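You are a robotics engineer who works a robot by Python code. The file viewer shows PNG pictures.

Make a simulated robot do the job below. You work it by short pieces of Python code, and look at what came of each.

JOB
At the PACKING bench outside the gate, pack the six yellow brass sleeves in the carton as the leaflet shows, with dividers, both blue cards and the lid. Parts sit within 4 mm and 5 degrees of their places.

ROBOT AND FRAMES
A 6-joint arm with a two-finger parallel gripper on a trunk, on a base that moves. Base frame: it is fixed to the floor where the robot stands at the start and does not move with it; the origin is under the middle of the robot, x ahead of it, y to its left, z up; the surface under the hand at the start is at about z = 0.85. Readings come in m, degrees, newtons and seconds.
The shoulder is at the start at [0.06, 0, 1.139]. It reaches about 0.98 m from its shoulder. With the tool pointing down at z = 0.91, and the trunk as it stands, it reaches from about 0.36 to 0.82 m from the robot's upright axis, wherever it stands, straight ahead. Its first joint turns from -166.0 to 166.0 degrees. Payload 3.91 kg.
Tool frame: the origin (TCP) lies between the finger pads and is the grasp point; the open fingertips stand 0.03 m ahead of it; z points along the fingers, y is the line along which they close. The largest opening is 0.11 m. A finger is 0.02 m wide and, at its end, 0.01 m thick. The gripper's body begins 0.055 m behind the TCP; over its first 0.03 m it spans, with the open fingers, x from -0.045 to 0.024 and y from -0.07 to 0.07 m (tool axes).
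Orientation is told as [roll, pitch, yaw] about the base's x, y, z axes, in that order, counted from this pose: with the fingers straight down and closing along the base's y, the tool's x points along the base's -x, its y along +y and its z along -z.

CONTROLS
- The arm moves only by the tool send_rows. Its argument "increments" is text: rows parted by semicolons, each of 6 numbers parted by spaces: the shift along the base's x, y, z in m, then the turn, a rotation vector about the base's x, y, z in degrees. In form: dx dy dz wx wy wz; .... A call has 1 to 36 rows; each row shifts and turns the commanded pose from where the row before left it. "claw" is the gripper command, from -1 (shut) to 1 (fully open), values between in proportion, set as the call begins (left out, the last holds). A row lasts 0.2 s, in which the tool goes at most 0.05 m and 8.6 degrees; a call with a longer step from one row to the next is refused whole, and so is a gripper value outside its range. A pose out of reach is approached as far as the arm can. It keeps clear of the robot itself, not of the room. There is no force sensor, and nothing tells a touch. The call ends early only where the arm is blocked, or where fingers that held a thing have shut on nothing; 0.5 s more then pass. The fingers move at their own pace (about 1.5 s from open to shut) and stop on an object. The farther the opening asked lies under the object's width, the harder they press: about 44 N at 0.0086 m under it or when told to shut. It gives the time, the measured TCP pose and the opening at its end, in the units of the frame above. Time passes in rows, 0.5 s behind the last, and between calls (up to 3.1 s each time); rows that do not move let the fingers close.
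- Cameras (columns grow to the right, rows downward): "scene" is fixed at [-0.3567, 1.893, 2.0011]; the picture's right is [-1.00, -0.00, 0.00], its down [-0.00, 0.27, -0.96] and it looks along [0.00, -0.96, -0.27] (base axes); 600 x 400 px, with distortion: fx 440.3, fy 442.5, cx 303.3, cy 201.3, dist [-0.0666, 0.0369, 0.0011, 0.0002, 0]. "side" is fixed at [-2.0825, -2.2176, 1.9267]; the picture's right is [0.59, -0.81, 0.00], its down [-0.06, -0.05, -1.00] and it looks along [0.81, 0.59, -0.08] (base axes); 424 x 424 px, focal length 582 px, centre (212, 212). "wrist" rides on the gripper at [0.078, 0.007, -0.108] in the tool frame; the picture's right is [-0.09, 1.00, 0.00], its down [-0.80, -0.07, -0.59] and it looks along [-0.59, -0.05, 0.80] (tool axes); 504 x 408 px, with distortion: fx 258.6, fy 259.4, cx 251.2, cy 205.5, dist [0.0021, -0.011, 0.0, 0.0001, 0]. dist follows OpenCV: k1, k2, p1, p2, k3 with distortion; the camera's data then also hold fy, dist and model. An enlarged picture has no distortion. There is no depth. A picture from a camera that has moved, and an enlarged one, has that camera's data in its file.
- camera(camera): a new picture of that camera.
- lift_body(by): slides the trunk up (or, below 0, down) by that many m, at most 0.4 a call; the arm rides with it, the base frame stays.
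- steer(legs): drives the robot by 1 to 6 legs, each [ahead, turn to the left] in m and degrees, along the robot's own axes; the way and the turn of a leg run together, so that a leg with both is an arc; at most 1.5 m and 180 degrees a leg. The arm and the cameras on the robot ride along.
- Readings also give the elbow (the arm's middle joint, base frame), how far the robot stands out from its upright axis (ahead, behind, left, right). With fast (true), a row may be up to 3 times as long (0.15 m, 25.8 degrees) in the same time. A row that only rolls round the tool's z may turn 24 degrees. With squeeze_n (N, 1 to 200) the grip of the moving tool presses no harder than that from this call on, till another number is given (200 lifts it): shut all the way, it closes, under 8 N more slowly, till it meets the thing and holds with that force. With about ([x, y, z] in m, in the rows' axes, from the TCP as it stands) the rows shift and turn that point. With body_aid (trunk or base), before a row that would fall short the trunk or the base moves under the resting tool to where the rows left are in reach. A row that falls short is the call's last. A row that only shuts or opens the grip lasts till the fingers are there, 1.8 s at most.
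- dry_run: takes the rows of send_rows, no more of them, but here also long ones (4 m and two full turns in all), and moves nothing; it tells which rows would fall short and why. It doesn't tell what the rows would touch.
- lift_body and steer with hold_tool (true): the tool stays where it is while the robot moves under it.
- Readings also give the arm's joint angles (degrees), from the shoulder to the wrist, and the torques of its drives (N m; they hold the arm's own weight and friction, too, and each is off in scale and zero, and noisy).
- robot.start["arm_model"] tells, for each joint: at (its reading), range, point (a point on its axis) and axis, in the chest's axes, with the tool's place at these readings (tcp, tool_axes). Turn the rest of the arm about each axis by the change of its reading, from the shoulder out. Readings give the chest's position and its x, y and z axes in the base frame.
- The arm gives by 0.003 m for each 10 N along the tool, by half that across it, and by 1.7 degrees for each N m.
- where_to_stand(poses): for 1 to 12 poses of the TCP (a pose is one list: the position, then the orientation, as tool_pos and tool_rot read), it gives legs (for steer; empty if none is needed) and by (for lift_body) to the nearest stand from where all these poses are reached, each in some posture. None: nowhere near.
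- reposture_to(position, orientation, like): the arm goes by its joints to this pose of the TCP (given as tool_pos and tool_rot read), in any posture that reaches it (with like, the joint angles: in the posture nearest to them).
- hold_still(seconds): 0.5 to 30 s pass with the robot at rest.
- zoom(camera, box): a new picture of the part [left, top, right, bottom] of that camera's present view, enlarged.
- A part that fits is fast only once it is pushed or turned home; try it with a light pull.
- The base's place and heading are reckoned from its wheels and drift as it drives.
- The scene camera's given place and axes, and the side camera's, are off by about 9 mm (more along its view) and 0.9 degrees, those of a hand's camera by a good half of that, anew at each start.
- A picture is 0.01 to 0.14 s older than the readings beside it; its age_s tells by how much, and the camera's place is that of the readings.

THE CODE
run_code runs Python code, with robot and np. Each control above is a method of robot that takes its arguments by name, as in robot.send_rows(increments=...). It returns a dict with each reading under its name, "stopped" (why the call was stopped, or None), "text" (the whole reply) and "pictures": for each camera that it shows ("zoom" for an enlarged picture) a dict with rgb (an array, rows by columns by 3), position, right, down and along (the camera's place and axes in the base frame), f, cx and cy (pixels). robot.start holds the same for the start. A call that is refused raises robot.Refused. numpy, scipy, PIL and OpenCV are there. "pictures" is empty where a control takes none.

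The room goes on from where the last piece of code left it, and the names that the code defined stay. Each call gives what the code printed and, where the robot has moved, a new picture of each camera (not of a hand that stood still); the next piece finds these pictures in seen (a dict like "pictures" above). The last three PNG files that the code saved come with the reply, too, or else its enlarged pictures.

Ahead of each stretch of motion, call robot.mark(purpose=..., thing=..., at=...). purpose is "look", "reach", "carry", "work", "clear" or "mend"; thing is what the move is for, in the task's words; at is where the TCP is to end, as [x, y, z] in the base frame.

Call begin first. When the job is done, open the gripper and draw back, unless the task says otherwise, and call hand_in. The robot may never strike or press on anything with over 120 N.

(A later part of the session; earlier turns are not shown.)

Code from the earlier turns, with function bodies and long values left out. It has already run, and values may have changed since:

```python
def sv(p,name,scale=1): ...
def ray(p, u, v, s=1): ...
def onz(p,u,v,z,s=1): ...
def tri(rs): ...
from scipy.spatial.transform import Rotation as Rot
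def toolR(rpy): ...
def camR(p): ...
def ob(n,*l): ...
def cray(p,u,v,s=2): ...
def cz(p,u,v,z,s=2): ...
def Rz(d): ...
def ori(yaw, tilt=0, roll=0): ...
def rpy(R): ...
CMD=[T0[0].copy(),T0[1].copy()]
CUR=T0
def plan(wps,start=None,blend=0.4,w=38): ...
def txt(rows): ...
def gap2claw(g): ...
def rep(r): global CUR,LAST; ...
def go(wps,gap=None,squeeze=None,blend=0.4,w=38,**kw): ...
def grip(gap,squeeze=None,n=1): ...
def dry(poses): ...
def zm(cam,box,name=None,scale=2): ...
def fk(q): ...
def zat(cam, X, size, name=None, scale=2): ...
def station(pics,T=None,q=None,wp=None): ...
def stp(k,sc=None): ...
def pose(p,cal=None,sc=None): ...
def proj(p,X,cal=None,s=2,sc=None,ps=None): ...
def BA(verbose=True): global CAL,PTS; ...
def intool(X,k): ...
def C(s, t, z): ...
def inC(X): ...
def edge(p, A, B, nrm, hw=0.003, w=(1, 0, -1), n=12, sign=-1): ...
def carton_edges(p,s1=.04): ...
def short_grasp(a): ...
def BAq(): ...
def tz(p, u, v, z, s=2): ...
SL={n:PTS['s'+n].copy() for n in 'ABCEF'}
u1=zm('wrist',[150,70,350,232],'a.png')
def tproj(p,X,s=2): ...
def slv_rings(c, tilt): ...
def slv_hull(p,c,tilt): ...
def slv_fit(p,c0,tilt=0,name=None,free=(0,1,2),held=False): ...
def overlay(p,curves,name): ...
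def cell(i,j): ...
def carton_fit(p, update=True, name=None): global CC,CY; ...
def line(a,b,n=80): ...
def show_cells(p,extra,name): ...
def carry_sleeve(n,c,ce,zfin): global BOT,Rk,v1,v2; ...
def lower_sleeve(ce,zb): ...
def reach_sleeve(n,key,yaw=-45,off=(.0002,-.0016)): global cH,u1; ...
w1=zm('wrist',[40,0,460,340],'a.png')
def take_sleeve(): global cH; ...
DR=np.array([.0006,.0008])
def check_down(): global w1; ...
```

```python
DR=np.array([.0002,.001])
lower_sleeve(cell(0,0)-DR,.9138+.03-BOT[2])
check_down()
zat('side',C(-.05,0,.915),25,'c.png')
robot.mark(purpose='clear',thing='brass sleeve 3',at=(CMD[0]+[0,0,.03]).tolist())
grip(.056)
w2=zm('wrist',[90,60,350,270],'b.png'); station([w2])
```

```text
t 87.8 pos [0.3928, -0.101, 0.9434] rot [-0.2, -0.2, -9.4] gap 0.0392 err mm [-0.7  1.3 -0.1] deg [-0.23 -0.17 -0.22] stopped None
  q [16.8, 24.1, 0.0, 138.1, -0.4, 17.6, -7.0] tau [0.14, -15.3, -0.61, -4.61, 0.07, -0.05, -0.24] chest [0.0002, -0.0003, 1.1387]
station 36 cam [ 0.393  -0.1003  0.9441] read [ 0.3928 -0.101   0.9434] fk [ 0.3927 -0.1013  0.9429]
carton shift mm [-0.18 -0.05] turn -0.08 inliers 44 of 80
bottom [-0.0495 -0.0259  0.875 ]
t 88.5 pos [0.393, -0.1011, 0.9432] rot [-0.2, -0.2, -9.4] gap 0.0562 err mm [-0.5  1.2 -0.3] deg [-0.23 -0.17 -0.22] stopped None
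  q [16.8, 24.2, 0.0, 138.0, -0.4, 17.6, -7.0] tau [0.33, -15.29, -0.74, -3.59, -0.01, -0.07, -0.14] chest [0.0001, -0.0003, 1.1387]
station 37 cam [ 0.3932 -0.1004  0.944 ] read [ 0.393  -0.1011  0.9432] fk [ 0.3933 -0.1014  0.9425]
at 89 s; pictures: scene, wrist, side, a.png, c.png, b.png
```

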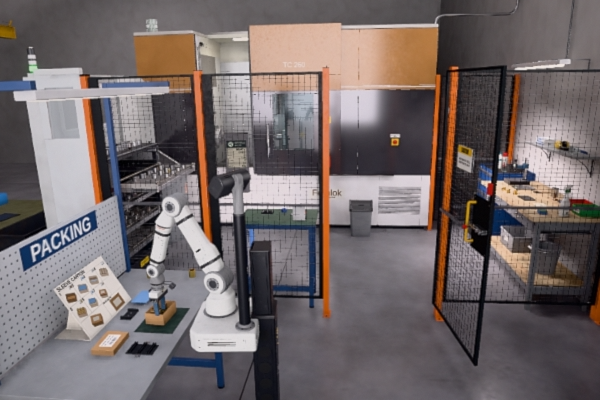

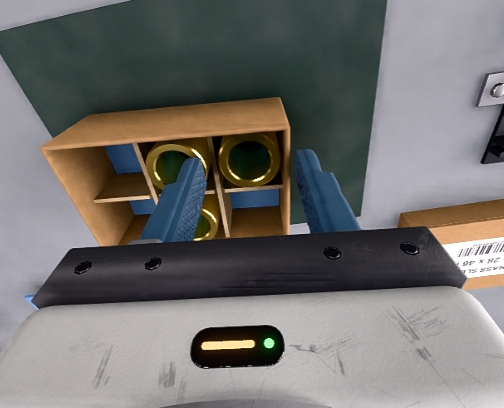

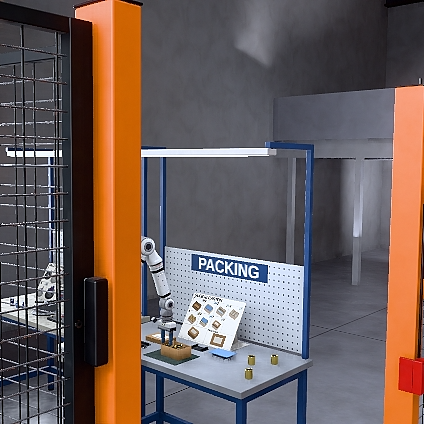

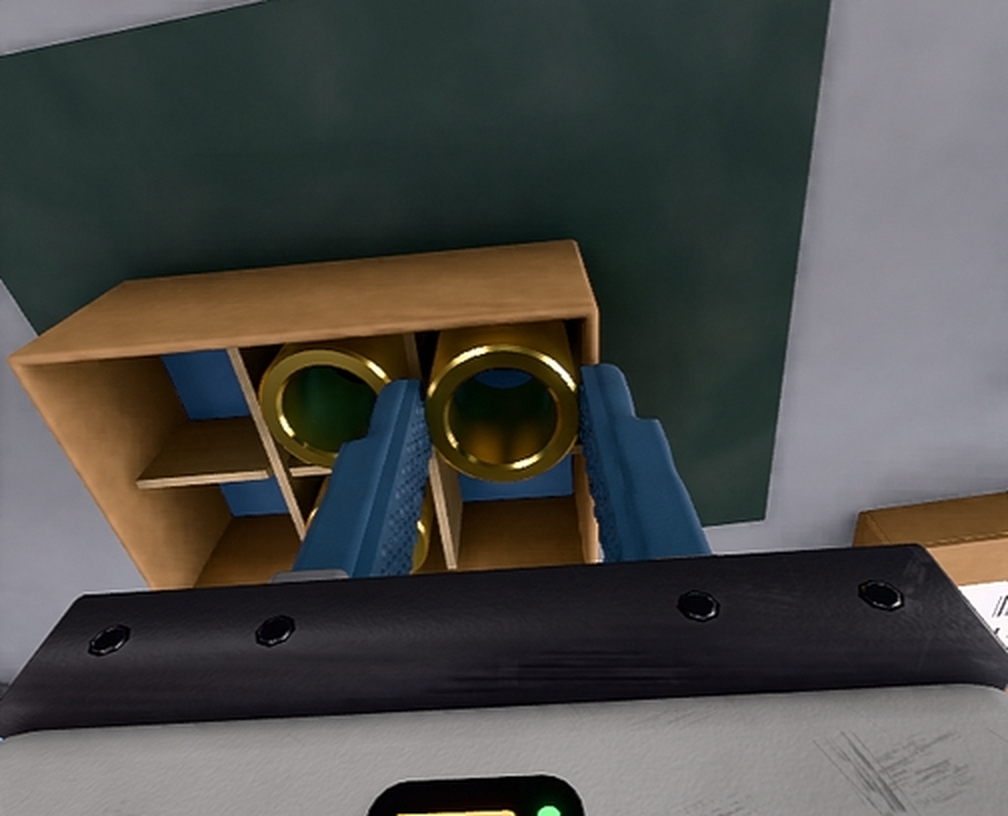

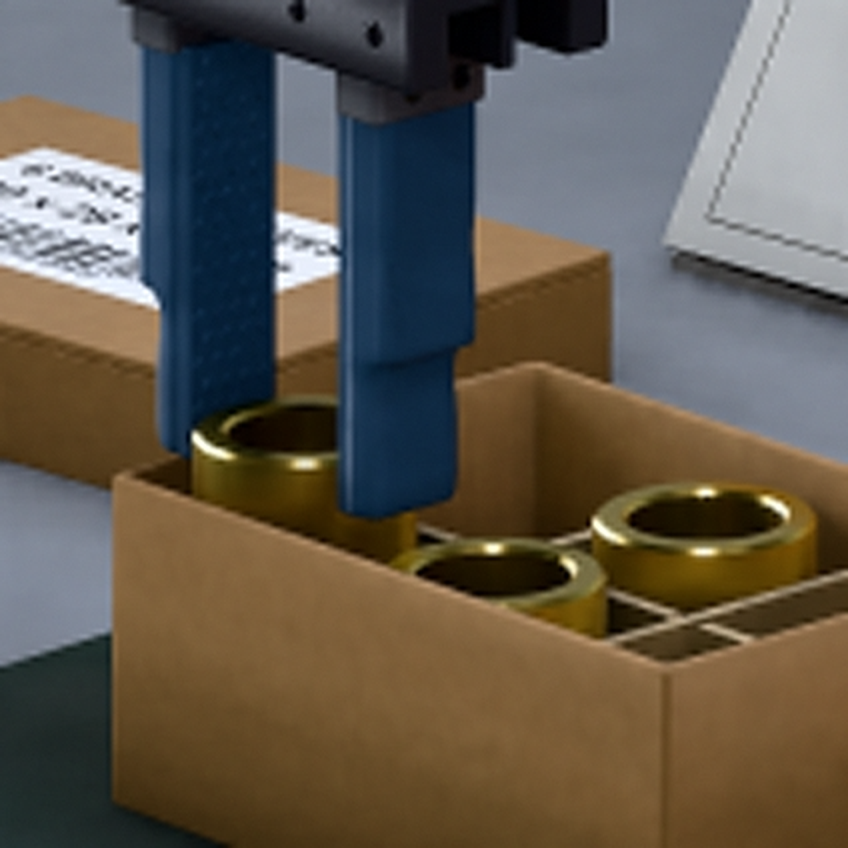

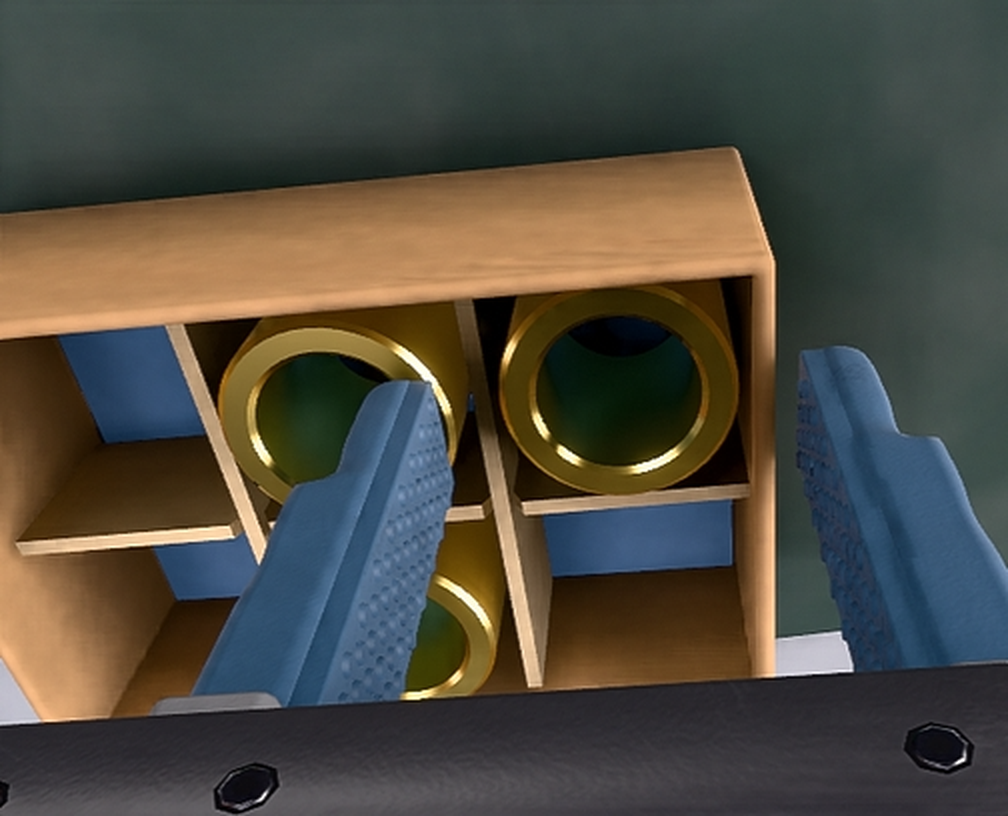

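```python
DR=np.zeros(2)
def reach_sleeve(n,key,yaw=-45,off=(.0002,-.0016)):
    global u1,cH
    G=np.r_[SL[key][:2]+off,.9196]; p0=CMD[0].copy(); d=(G-p0)*[1,1,0]; d/=np.linalg.norm(d)
    robot.mark(purpose='reach',thing='brass sleeve %d'%n,at=G.tolist())
    go([(np.r_[p0[:2],.956],None,.09),(np.r_[(p0+d*.025)[:2],.972],None,.15),(G-d*.018+[0,0,.05],ori(yaw+3),.24),(G+[0,0,.025],ori(yaw),.12),(G,None,.06)],gap=.056)
    u1=zm('wrist',[150,70,350,232]); station([u1]); cH,_=slv_fit(u1,[0,0,.0233],name='c.png')
reach_sleeve(4,'C',yaw=-48,off=(.0,-.0016))
take_sleeve()
carry_sleeve(4,cH,cell(0,1),.944)
```

```text
t 92.6 pos [0.3724, -0.667, 0.9197] rot [-0.1, 0.0, -48.3] gap 0.0562 err mm [0.3 0.8 0.1] deg [-0.07  0.07 -0.3 ] stopped None
  q [64.8, 68.6, 0.0, 46.9, -0.1, 64.5, -16.6] tau [0.32, -30.0, -0.57, -8.21, -0.01, -0.14, -0.18] chest [0.0001, -0.0003, 1.1387]
station 38 cam [ 0.3724 -0.6661  0.921 ] read [ 0.3724 -0.667   0.9197] fk [ 0.3732 -0.6668  0.9196]
sleeve in tool mm [-1.  -0.7 25.5] tilt 0.0 median res px 0.33
Traceback (most recent call last):
  File "code49", line 10, in <module>
    take_sleeve()
    ~~~~~~~~~~~^^
  File "code45", line 4, in take_sleeve
    assert abs(cH[1])<.0025 and abs(cH[0])<.004 and .021<cH[2]<.0248,cH
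           ^^^^^^^^^^^^^^^^^^^^^^^^^^^^^^^^^^^^^^^^^^^^^^^^^^^^^^^^^
AssertionError: [-0.001  -0.0007  0.0255]
at 93 s; pictures: scene, wrist, side, c.png
```

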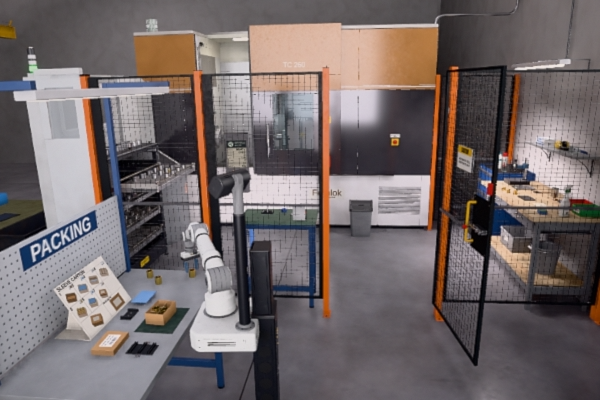

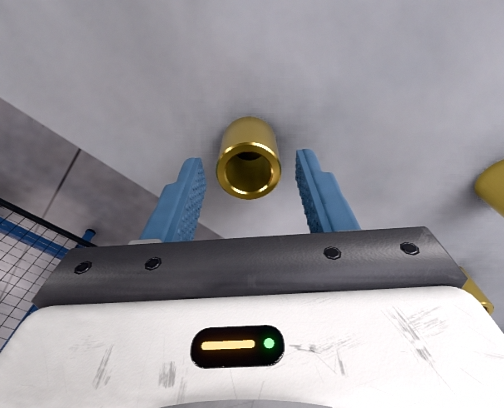

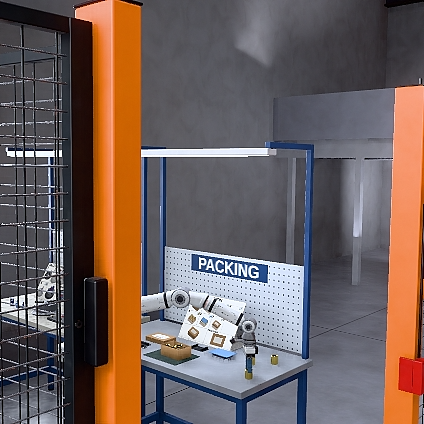

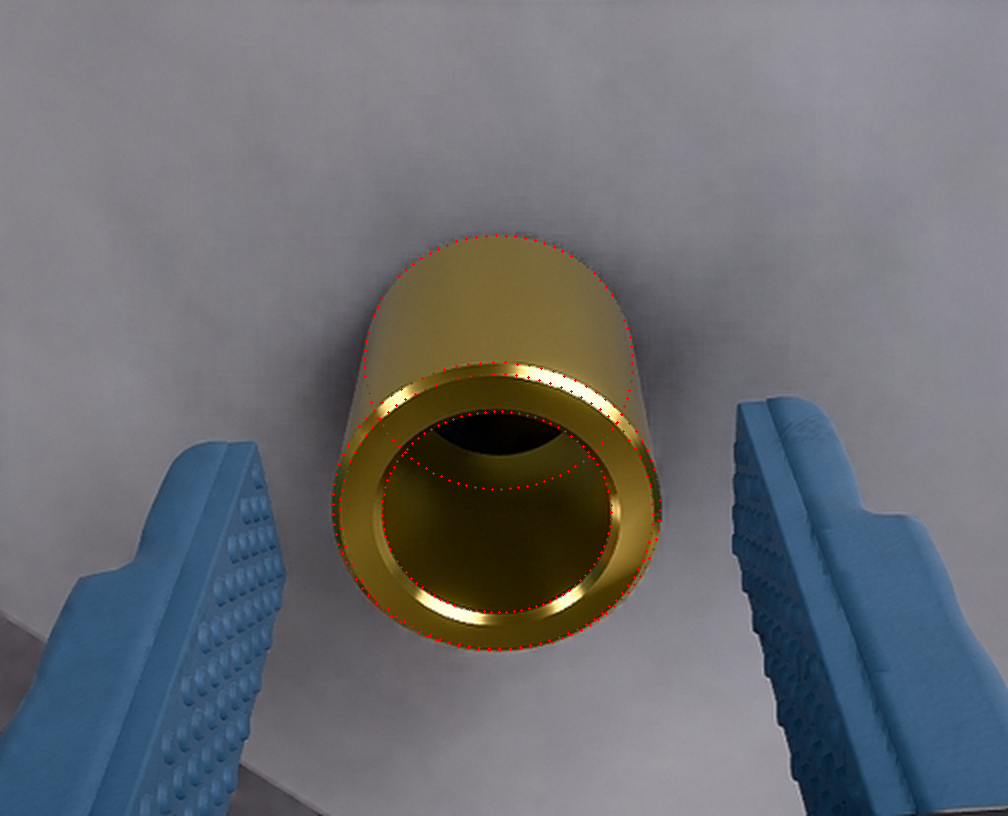

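```python
go([(CMD[0]+CMD[1]@[0,-.0006,.002],None,.02)],blend=.2)
cH=np.array([-.001,0,.0235])
take_sleeve()
assert cH[2]<.025
carry_sleeve(4,cH,cell(0,1),.944)
```

```text
t 93.4 pos [0.3719, -0.6689, 0.9166] rot [-0.1, 0.0, -48.3] gap 0.0562 err mm [ 0.2 -0.7 -1. ] deg [-0.07  0.07 -0.3 ] stopped None
  q [64.9, 68.9, 0.0, 46.6, -0.1, 64.5, -16.7] tau [0.52, -29.17, -0.71, -8.81, 0.01, -0.1, -0.18] chest [0.0001, -0.0003, 1.1387]
t 94.6 pos [0.372, -0.6685, 0.9174] rot [-0.1, 0.1, -48.3] gap 0.0383 err mm [ 0.3 -0.3 -0.2] deg [ 0.01  0.14 -0.3 ] stopped None
  q [64.9, 69.0, 0.0, 46.4, -0.1, 64.6, -16.7] tau [0.49, -29.26, -0.76, -8.48, 0.11, -0.12, -0.26] chest [0.0001, -0.0003, 1.1387]
station 39 cam [ 0.3708 -0.666   0.918 ] read [ 0.372  -0.6685  0.9174] fk [ 0.3725 -0.6683  0.9175]
sleeve in tool mm [-0.5 -0.1 22.7] tilt 0.0 median res px 0.31
t 98.9 pos [0.4414, -0.1095, 0.9905] rot [0.1, 0.1, -9.4] gap 0.0383 err mm [-0.1  0.7  1.3] deg [ 0.11  0.08 -0.16] stopped None
  q [16.0, 21.3, 0.0, 129.0, 0.4, 29.7, -7.0] tau [0.13, -16.57, -0.68, -5.54, 0.1, -0.13, -0.14] chest [0.0003, -0.0004, 1.1387]
station 40 cam [ 0.4429 -0.1087  0.9904] read [ 0.4414 -0.1095  0.9905] fk [ 0.4415 -0.109   0.9902]
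carton shift mm [0.79 0.76] turn -0.04 inliers 71 of 80
bottom - cell mm [ -1.8  -0.7 921.7]
at 99 s; pictures: scene, wrist, side, a.png, b.png
```

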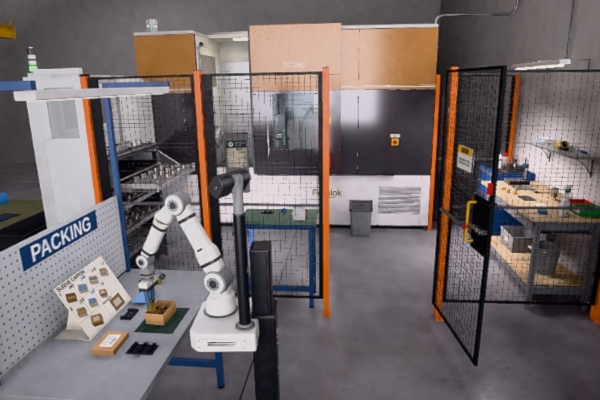

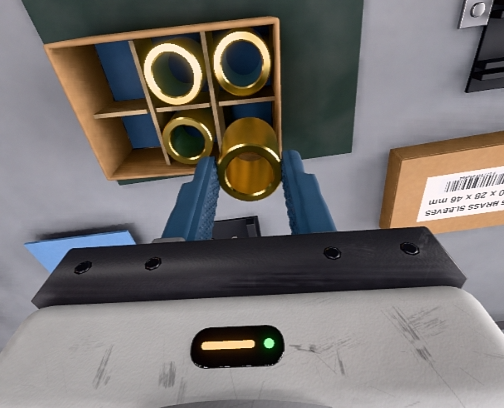

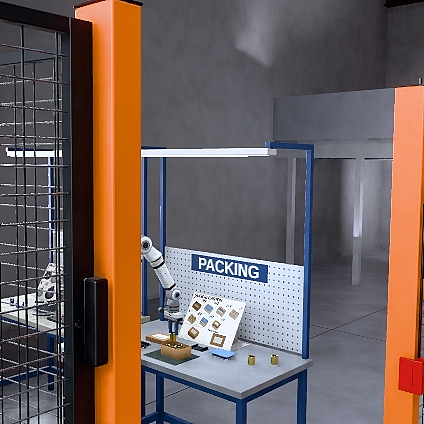

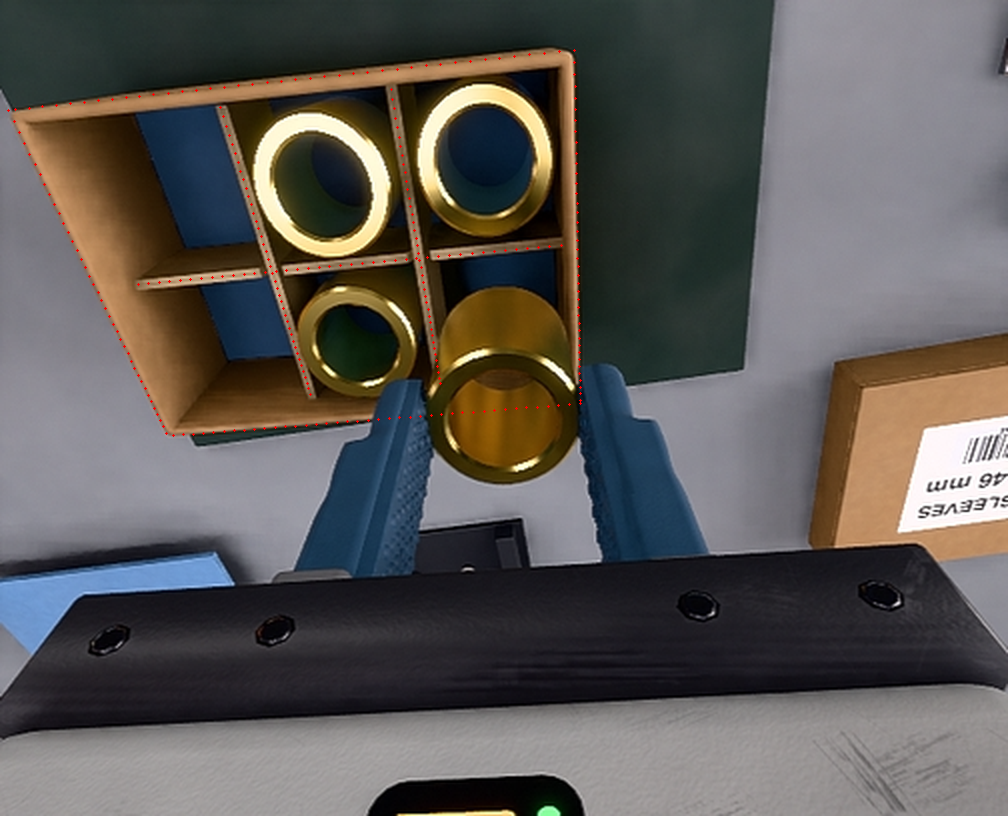

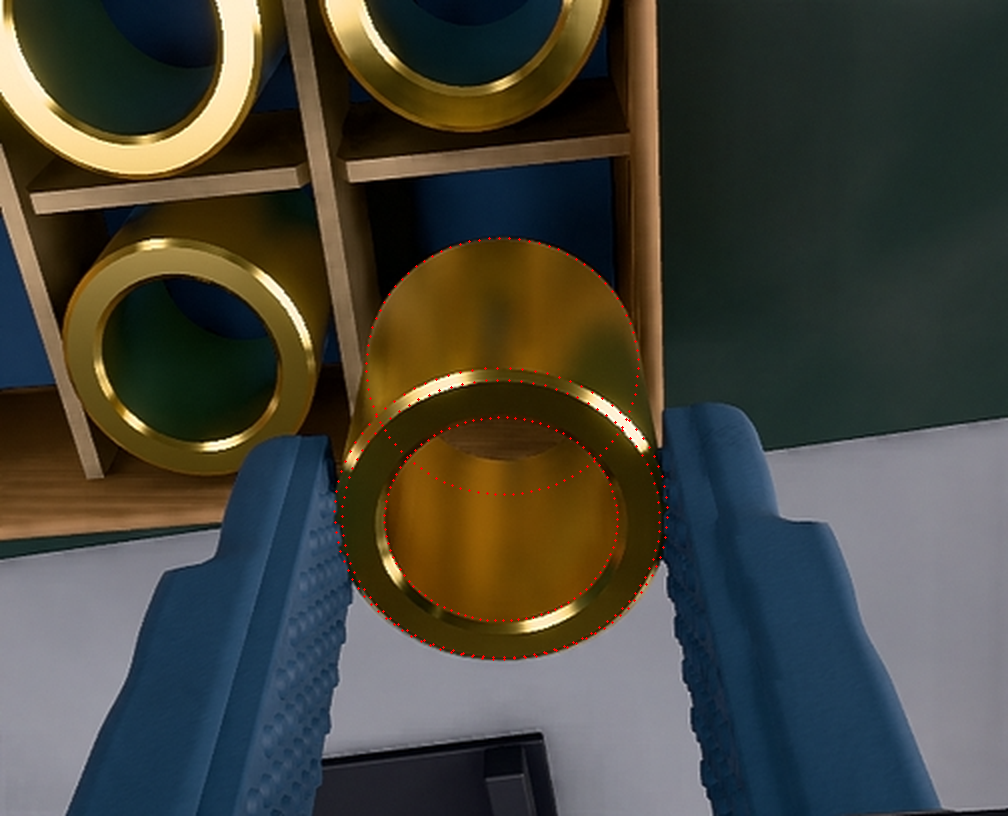

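```python
lower_sleeve(cell(0,1),.9141+.03-BOT[2])
check_down()
robot.mark(purpose='clear',thing='brass sleeve 4',at=(CMD[0]+[0,0,.03]).tolist())
grip(.056)
w2=zm('wrist',[40,0,380,275],'a.png'); station([w2])
def reach_sleeve(n,key,yaw=-45,off=(.0002,-.0016)):
    global u1,cH
    G=np.r_[SL[key][:2]+off,.9183]; p0=CMD[0].copy(); d=(G-p0)*[1,1,0]; d/=np.linalg.norm(d)
    robot.mark(purpose='reach',thing='brass sleeve %d'%n,at=G.tolist())
    go([(np.r_[p0[:2],.956],None,.09),(np.r_[(p0+d*.025)[:2],.972],None,.15),(G-d*.018+[0,0,.05],ori(yaw+3),.22),(G+[0,0,.025],ori(yaw),.1),(G,None,.06)],gap=.056)
    u1=zm('wrist',[150,70,350,232]); station([u1]); cH,_=slv_fit(u1,[0,0,.0233],name='c.png')
reach_sleeve(5,'E',yaw=-38,off=(.0,-.0016))
```

```text
t 100.8 pos [0.4412, -0.1116, 0.943] rot [0.1, 0.1, -9.3] gap 0.0383 err mm [-0.8  0.5  0.1] deg [ 0.11  0.08 -0.06] stopped None
  q [16.4, 27.9, 0.0, 129.6, 0.5, 22.7, -7.6] tau [0.32, -18.03, -0.87, -5.31, 0.17, -0.03, -0.23] chest [0.0002, -0.0003, 1.1387]
station 41 cam [ 0.4425 -0.1107  0.9427] read [ 0.4412 -0.1116  0.943 ] fk [ 0.4405 -0.1116  0.9424]
carton shift mm [-0.76 -0.61] turn 0.31 inliers 45 of 69
bottom [-0.0473  0.0243  0.874 ]
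t 101.6 pos [0.4413, -0.1111, 0.9427] rot [0.0, -0.1, -9.3] gap 0.0562 err mm [-0.7  1.  -0.2] deg [-0.02 -0.1  -0.06] stopped None
  q [16.2, 27.8, 0.0, 129.5, -0.1, 22.7, -6.8] tau [0.86, -16.57, -0.75, -4.9, 0.13, -0.03, -0.25] chest [0.0002, -0.0003, 1.1387]
station 42 cam [ 0.4421 -0.1105  0.9444] read [ 0.4413 -0.1111  0.9427] fk [ 0.4418 -0.1115  0.9434]
t 105.7 pos [0.5561, -0.5665, 0.9177] rot [-0.2, 0.1, -38.2] gap 0.0562 err mm [-0.6  0.8 -0.6] deg [-0.1  0.2 -0.2] stopped None
  q [48.7, 73.1, 0.0, 37.6, -0.2, 69.3, -10.5] tau [0.39, -30.52, -0.84, -8.44, 0.0, -0.14, -0.21] chest [0.0002, -0.0003, 1.1387]
station 43 cam [ 0.5562 -0.5644  0.9194] read [ 0.5561 -0.5665  0.9177] fk [ 0.5566 -0.5666  0.9188]
sleeve in tool mm [-1.6  0.1 23.9] tilt 0.0 median res px 0.23
at 106 s; pictures: scene, wrist, side, a.png, c.png
```

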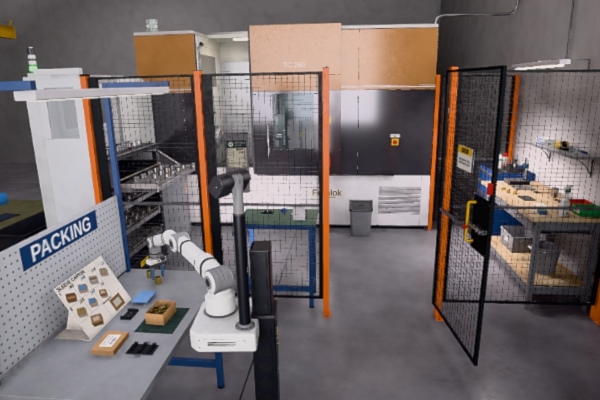

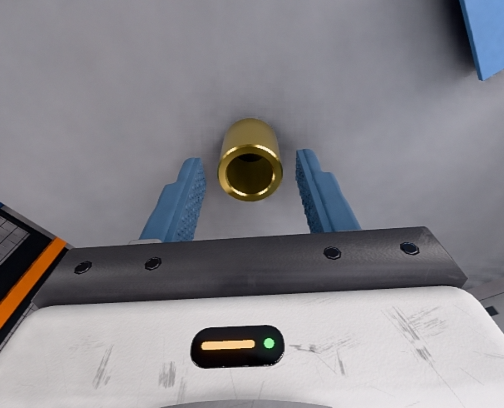

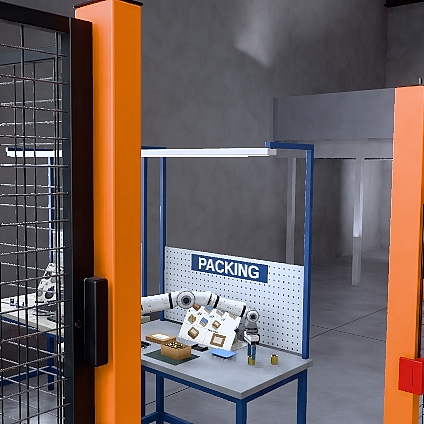

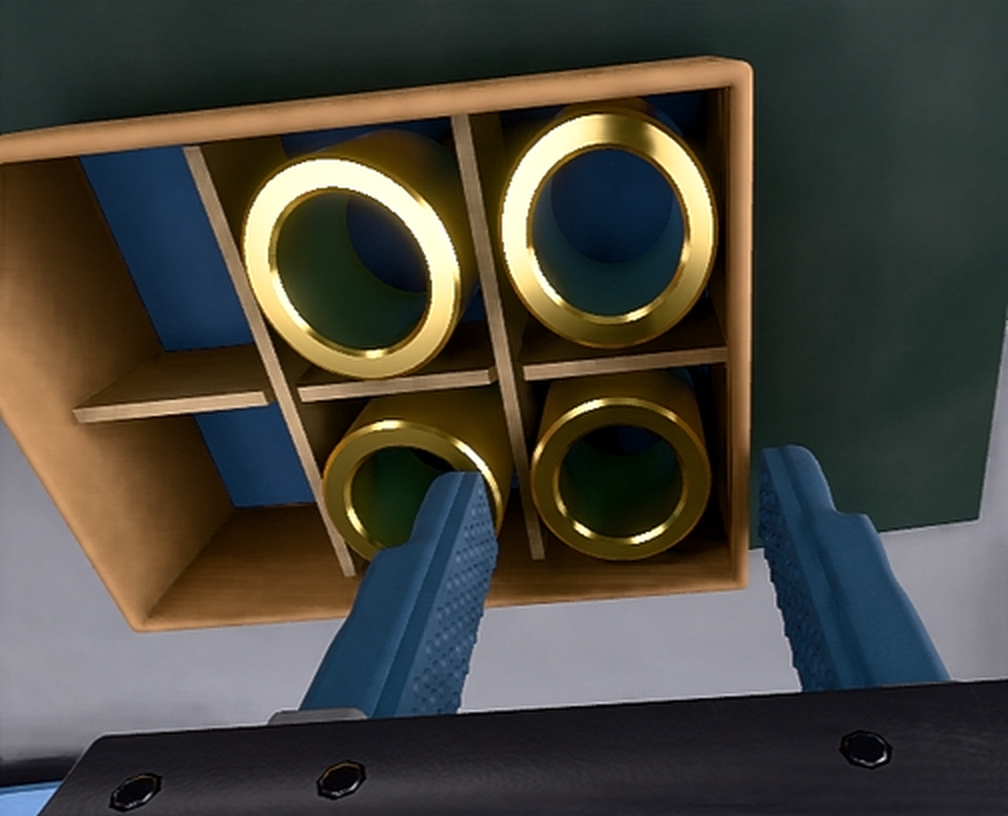

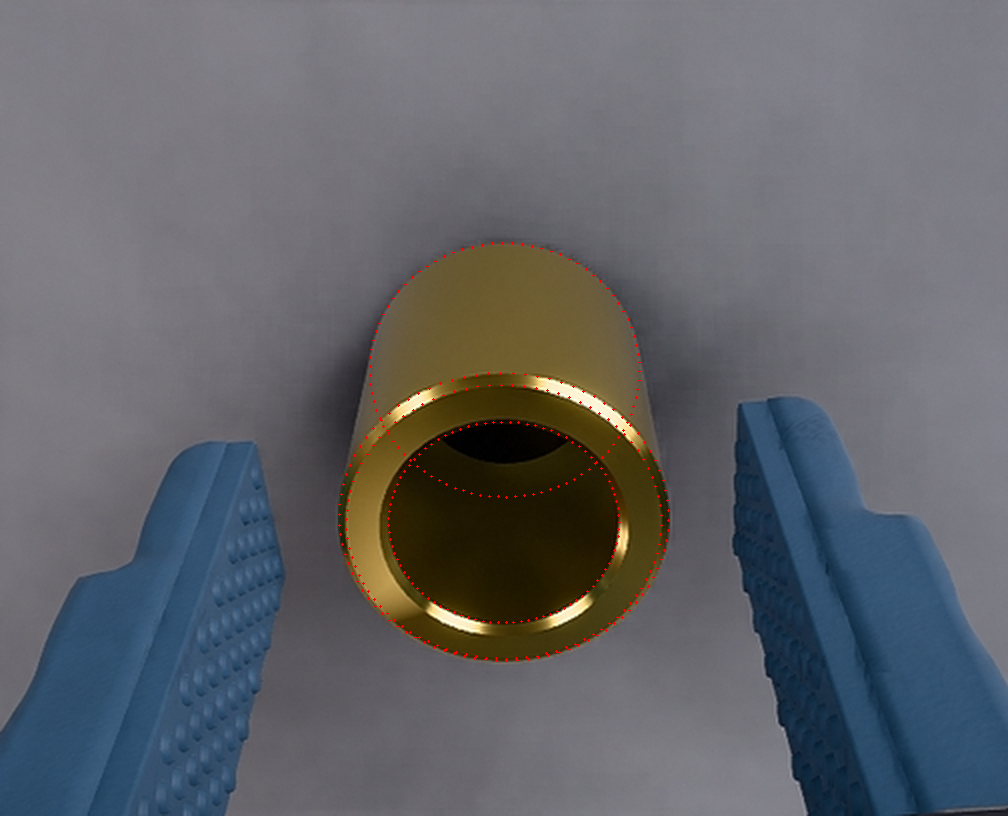

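```python
take_sleeve()
CY=-99.25; CC=C(.0004,.0003,0); BIAS=np.array([-.0002,.0007,0])
carry_sleeve(5,cH,cell(2,0),.944)
```

```text
t 107.7 pos [0.5559, -0.5662, 0.9193] rot [-0.2, 0.2, -38.2] gap 0.0392 err mm [-0.8  1.1  1. ] deg [-0.03  0.28 -0.2 ] stopped None
  q [48.7, 72.8, 0.0, 38.0, -0.3, 69.2, -10.4] tau [0.42, -31.77, -0.8, -9.94, 0.02, 0.03, -0.19] chest [0.0004, -0.0005, 1.1387]
station 44 cam [ 0.557  -0.5664  0.9192] read [ 0.5559 -0.5662  0.9193] fk [ 0.5559 -0.5664  0.9202]
sleeve in tool mm [-1.5  0.  23.8] tilt 0.0 median res px 0.38
t 111.8 pos [0.3776, -0.1971, 0.989] rot [-0.1, 0.0, -9.4] gap 0.0392 err mm [ 0.3  2.  -0.8] deg [-0.1   0.02 -0.15] stopped None
  q [31.9, 19.1, 0.0, 133.0, 0.0, 27.7, -22.5] tau [0.72, -15.29, -0.73, -6.12, -0.02, -0.09, -0.19] chest [0.0002, -0.0004, 1.1387]
station 45 cam [ 0.3775 -0.1967  0.9906] read [ 0.3776 -0.1971  0.989 ] fk [ 0.3774 -0.1979  0.9902]
carton shift mm [ 0.22 -0.32] turn -0.02 inliers 55 of 80
bottom - cell mm [ -1.3   0.6 920.1]
at 112 s; pictures: scene, wrist, side, a.png, b.png
```

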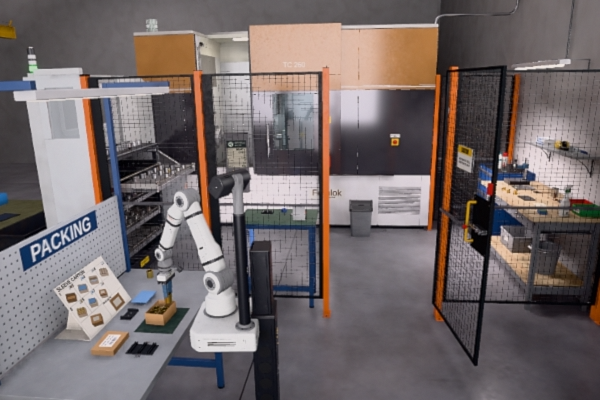

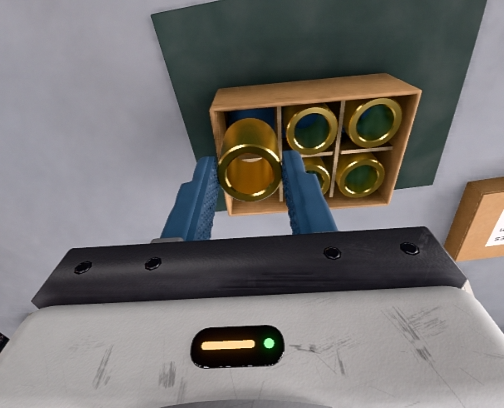

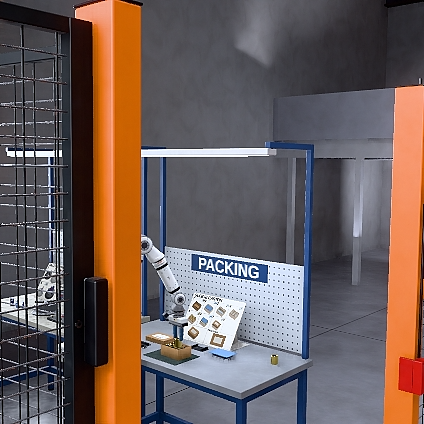

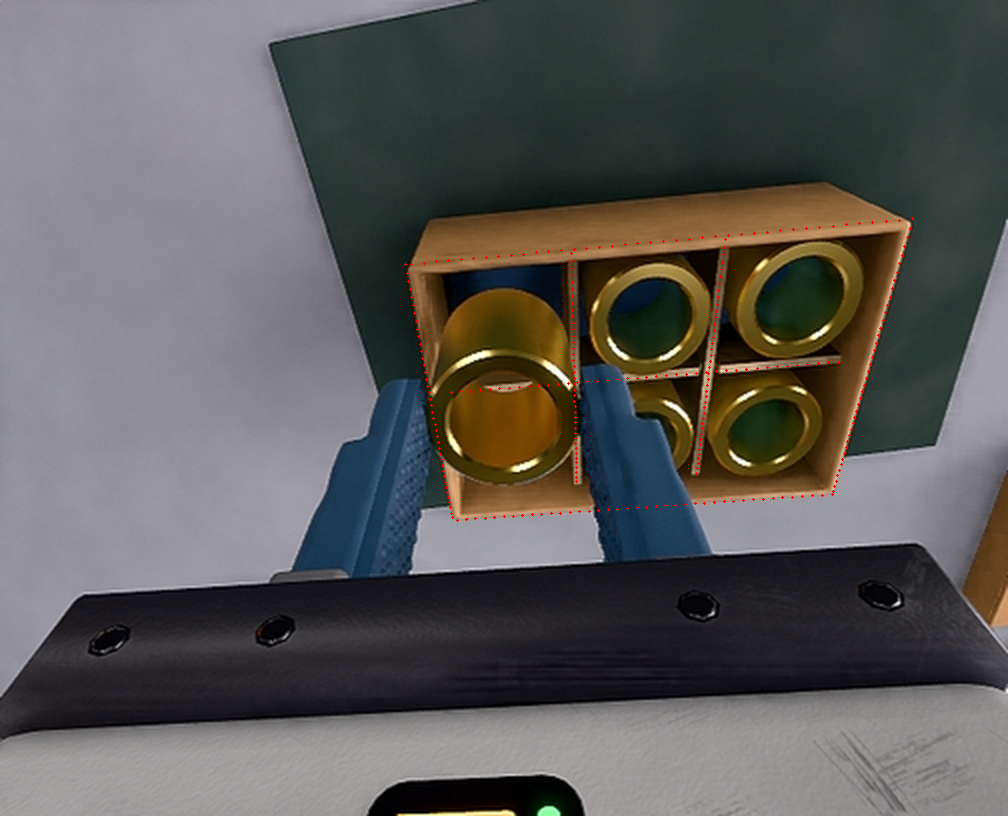

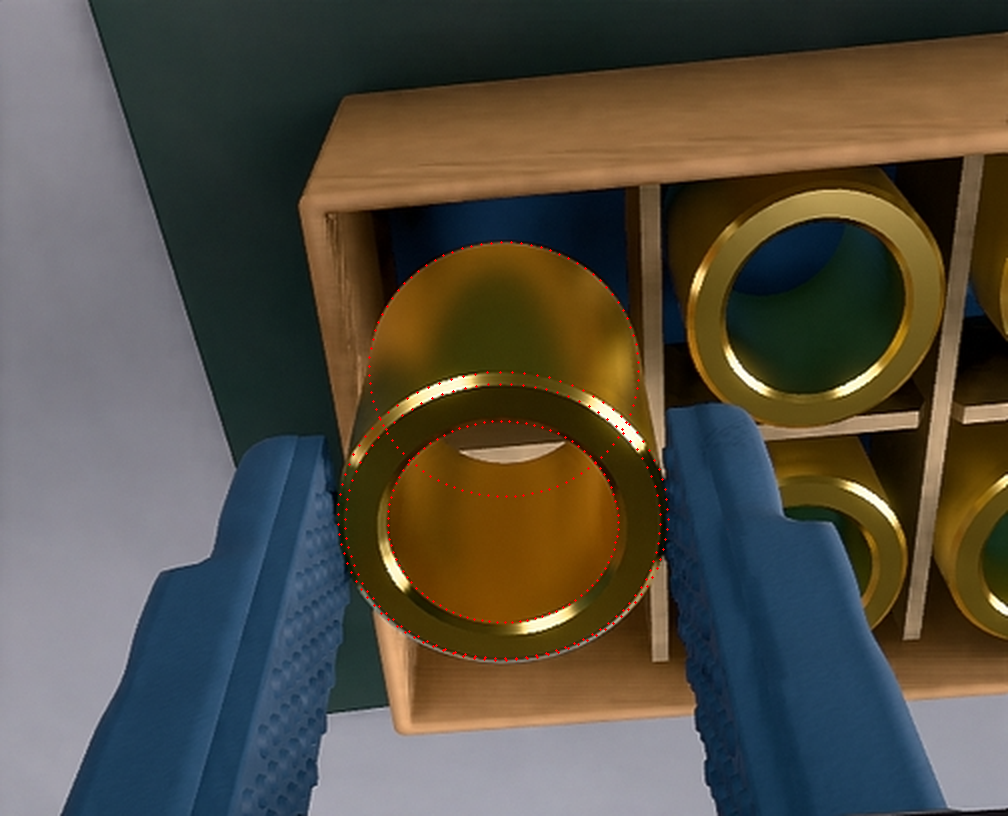

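```python
lower_sleeve(cell(2,0)-[.0004,0],.9141+.03-BOT[2])
check_down()
robot.mark(purpose='clear',thing='brass sleeve 5',at=(CMD[0]+[0,0,.03]).tolist())
grip(.056)
w2=zm('wrist',[150,20,504,306],'a.png'); station([w2])
TL=34; RF=ori(-52,TL)
GF=np.r_[SL['F'][:2]+[.0006,-.002],.8953-.0072]-RF@[.0055,0,.03]
cF0=(np.r_[SL['F'][:2]+[.0006,-.002],.8953]-GF)@RF; print(GF,cF0,RF.T@[0,0,-1],Rot.from_euler('y',TL,degrees=True).apply([0,0,1]))
RC=ori(CY,TL); BOTF=cF0+RF.T@[0,0,-.046]
pre=C(*cell(2,1),.92)-RC@BOTF
dry([(CMD[0]+[0,0,.03],CMD[1]),(GF+[-.012,.015,.05],RF),(GF,RF),(GF+[0,0,.02],RF),(GF+[-.03,.06,.085],RF),(pre,RC),(pre-[0,0,.045],RC)])
```

```text
t 113.4 pos [0.3764, -0.1997, 0.9447] rot [0.0, 0.0, -9.4] gap 0.0392 err mm [-0.2  0.3  0.7] deg [ 0.    0.   -0.15] stopped None
  q [32.3, 25.9, 0.0, 133.7, 0.0, 20.3, -22.9] tau [0.82, -16.89, -0.69, -4.8, 0.06, -0.11, -0.21] chest [0.0003, -0.0005, 1.1387]
station 46 cam [ 0.3764 -0.2001  0.9434] read [ 0.3764 -0.1997  0.9447] fk [ 0.3757 -0.1999  0.9436]
carton shift mm [0.18 0.05] turn 0.00 inliers 47 of 76
bottom [ 0.0498 -0.0248  0.8741]
t 114.2 pos [0.3765, -0.1996, 0.9447] rot [-0.1, 0.0, -9.4] gap 0.0561 err mm [-0.1  0.4  0.7] deg [-0.1   0.02 -0.15] stopped None
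  q [32.2, 25.9, 0.0, 133.6, 0.0, 20.3, -22.8] tau [0.47, -15.94, -0.93, -4.19, 0.01, -0.04, -0.17] chest [0.0002, -0.0003, 1.1387]
station 47 cam [ 0.3765 -0.2001  0.9435] read [ 0.3765 -0.1996  0.9447] fk [ 0.3768 -0.1999  0.9439]
[ 0.635  -0.6533  0.916 ] [ 0.0015 -0.      0.024 ] [0.5592 0.     0.829 ] [0.5592 0.     0.829 ]
every row is in reach
at 114 s; pictures: scene, wrist, side, a.png
```

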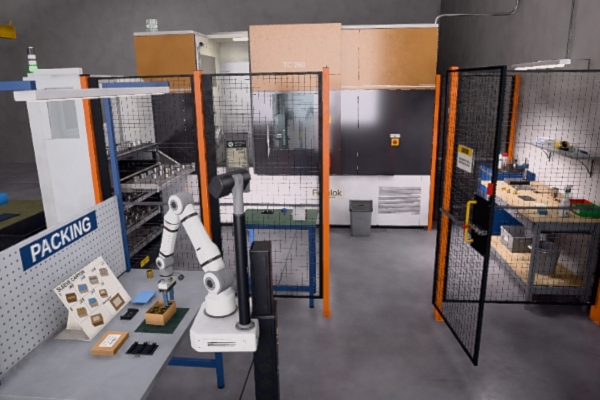

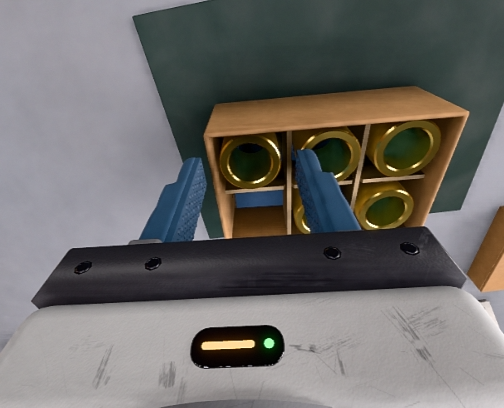

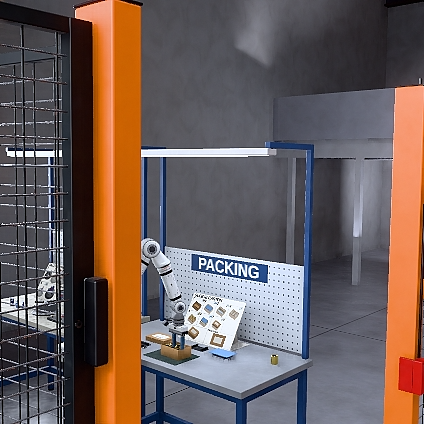

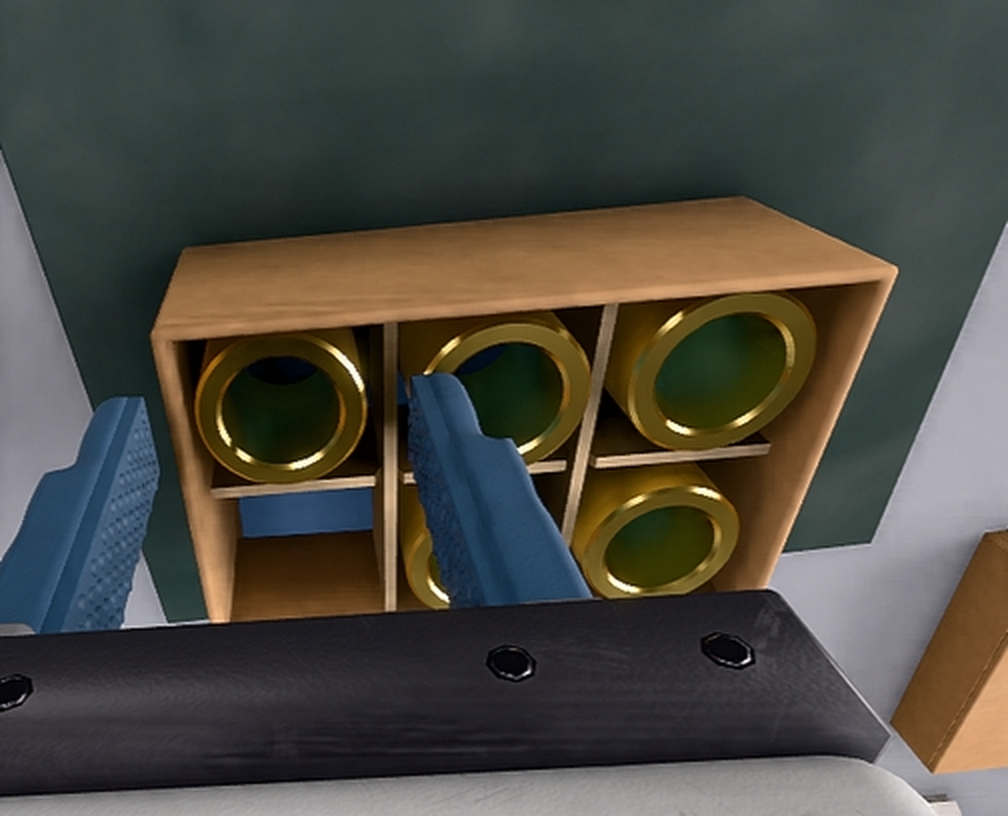

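```python
p0=CMD[0].copy(); d=(GF-p0)*[1,1,0]; d/=np.linalg.norm(d)
robot.mark(purpose='reach',thing='brass sleeve 6',at=GF.tolist())
go([(np.r_[p0[:2],.956],None,.09),(np.r_[(p0+d*.025)[:2],.972],None,.15),(GF-d*.03+[0,0,.045],ori(-50,TL-2),.22),(GF-d*.008+[0,0,.022],RF,.1),(GF,None,.05)],gap=.056)
u1=zm('wrist',[150,50,350,212]); u_d=zat('side',SL['F'],30,'b.png'); station([u1,u_d]); cH,_=slv_fit(u1,cF0,tilt=TL,name='a.png'); print((cH-cF0)@RF.T)
```

```text
t 118.3 pos [0.6344, -0.6526, 0.916] rot [-0.1, -33.7, -51.9] gap 0.0561 err mm [-0.6  0.7 -0. ] deg [0.19 0.25 0.04] stopped None
  q [48.1, 77.7, 0.0, 34.0, -4.0, 34.8, 6.5] tau [0.8, -31.9, -0.67, -9.14, 0.03, -0.84, -0.23] chest [0.0002, -0.0003, 1.1387]
station 48 cam [ 0.636  -0.6518  0.9155] read [ 0.6344 -0.6526  0.916 ] fk [ 0.6348 -0.6533  0.915 ]
sleeve in tool mm [ 0.7 -0.2 23.8] tilt 34.0 median res px 0.60
[ 0.0002 -0.0005  0.0007]
at 118 s; pictures: scene, wrist, side, b.png, a.png
```

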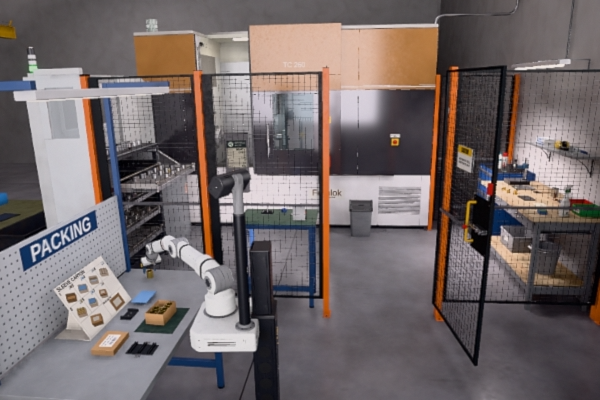

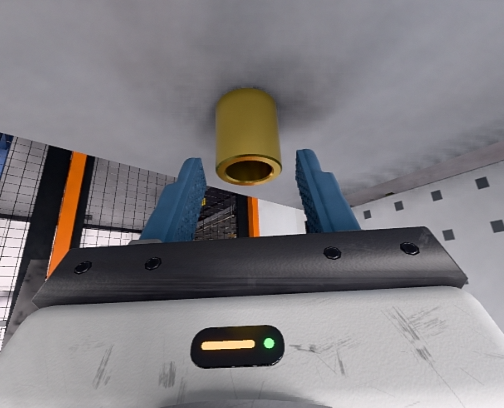

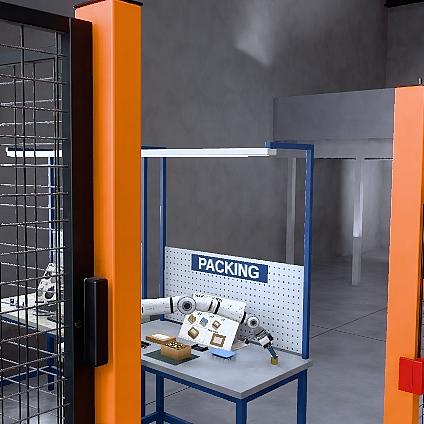

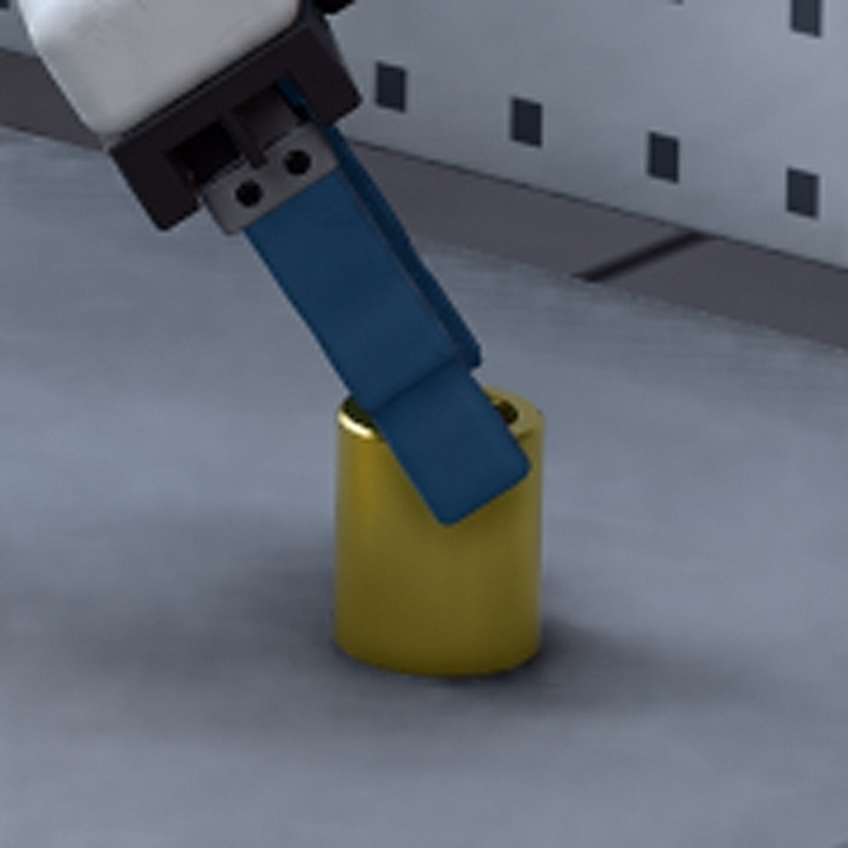

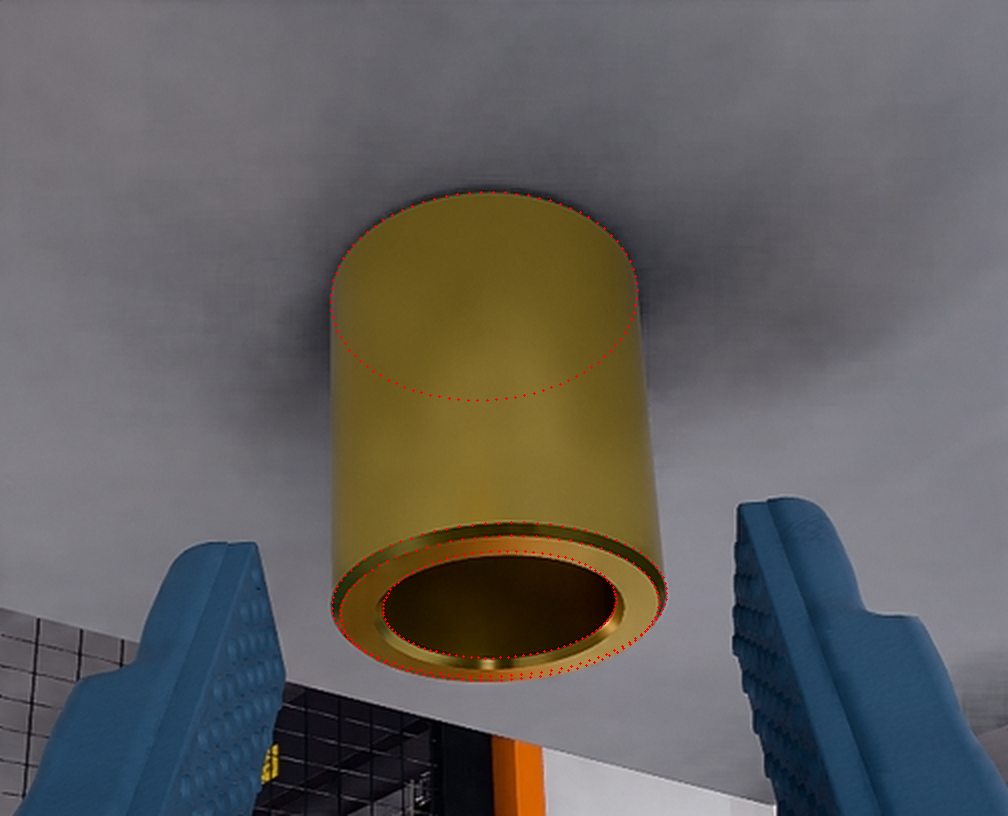

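```python
grip(0,squeeze=40); assert .037<LAST['finger_gap']<.0405
u2=zm('wrist',[150,50,350,212]); station([u2]); cH,_=slv_fit(u2,cH*[1,0,1],tilt=TL-.2)
Rk=ori(CY,TL-.2); BOT=cH+Rk.T@[0,0,-.046]; ce=cell(2,1)
pre=C(*ce,.920)-Rk@BOT-BIAS; p0=CMD[0].copy(); d=(pre-p0)*[1,1,0]; d/=np.linalg.norm(d)
robot.mark(purpose='carry',thing='brass sleeve 6',at=(pre-[0,0,.042]).tolist())
go([(p0+[0,0,.02],None,.07),(p0+d*.016+[0,0,.06],None,.14),(p0+d*.07+[0,0,.085],None,.18),(pre-d*.025+[0,0,.014],Rk,.21),(pre,Rk,.07)])
v1=zm('wrist',[20,0,400,308]); v2=zm('wrist',[150,50,350,212]); v_d=zat('side',C(.04,.02,.925),30); v_s=zat('scene',C(.02,.01,.925),60); k=station([v1,v2,v_d,v_s])
carton_fit(v1); t,R=stp(k); print('bottom - cell mm',np.round((inC(t+R@BOT)-np.r_[ce,0])*1e3,1))
show_cells(v1,[],'a.png'); overlay(v2,[tproj(v2,r) for r in slv_rings(cH,TL-.2)],'b.png'); show_cells(v_d,[tproj(v_d,r) for r in slv_rings(cH,TL-.2)],'c.png')
```

```text
t 119.3 pos [0.6345, -0.6523, 0.916] rot [0.1, -33.9, -52.2] gap 0.0382 err mm [-0.5  1.  -0. ] deg [ 0.13 -0.   -0.14] stopped None
  q [48.1, 77.3, 0.0, 34.9, -3.7, 34.0, 6.4] tau [0.21, -31.77, -0.53, -10.16, 0.1, -0.83, -0.18] chest [0.0003, -0.0005, 1.1387]
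station 49 cam [ 0.6351 -0.6514  0.9154] read [ 0.6345 -0.6523  0.916 ] fk [ 0.6351 -0.6525  0.9152]
sleeve in tool mm [ 1.3  0.  23.3] tilt 33.8 median res px 0.54
t 123.5 pos [0.4301, -0.1935, 0.9854] rot [-0.3, -34.1, -99.0] gap 0.0382 err mm [ 1.4  2.3 -0.7] deg [-0.26  0.29  0.1 ] stopped None
  q [11.8, 26.8, 0.0, 129.5, -60.9, 39.8, 140.8] tau [1.05, -17.4, -0.77, -5.46, -0.28, 0.67, -0.24] chest [0.0004, -0.0003, 1.1387]
station 50 cam [ 0.4301 -0.1932  0.9859] read [ 0.4301 -0.1935  0.9854] fk [ 0.4304 -0.1948  0.9854]
carton shift mm [-1.53  0.31] turn -0.16 inliers 39 of 45
bottom - cell mm [  0.2   1.  919.6]
at 123 s; pictures: scene, wrist, side, a.png, b.png, c.png
```

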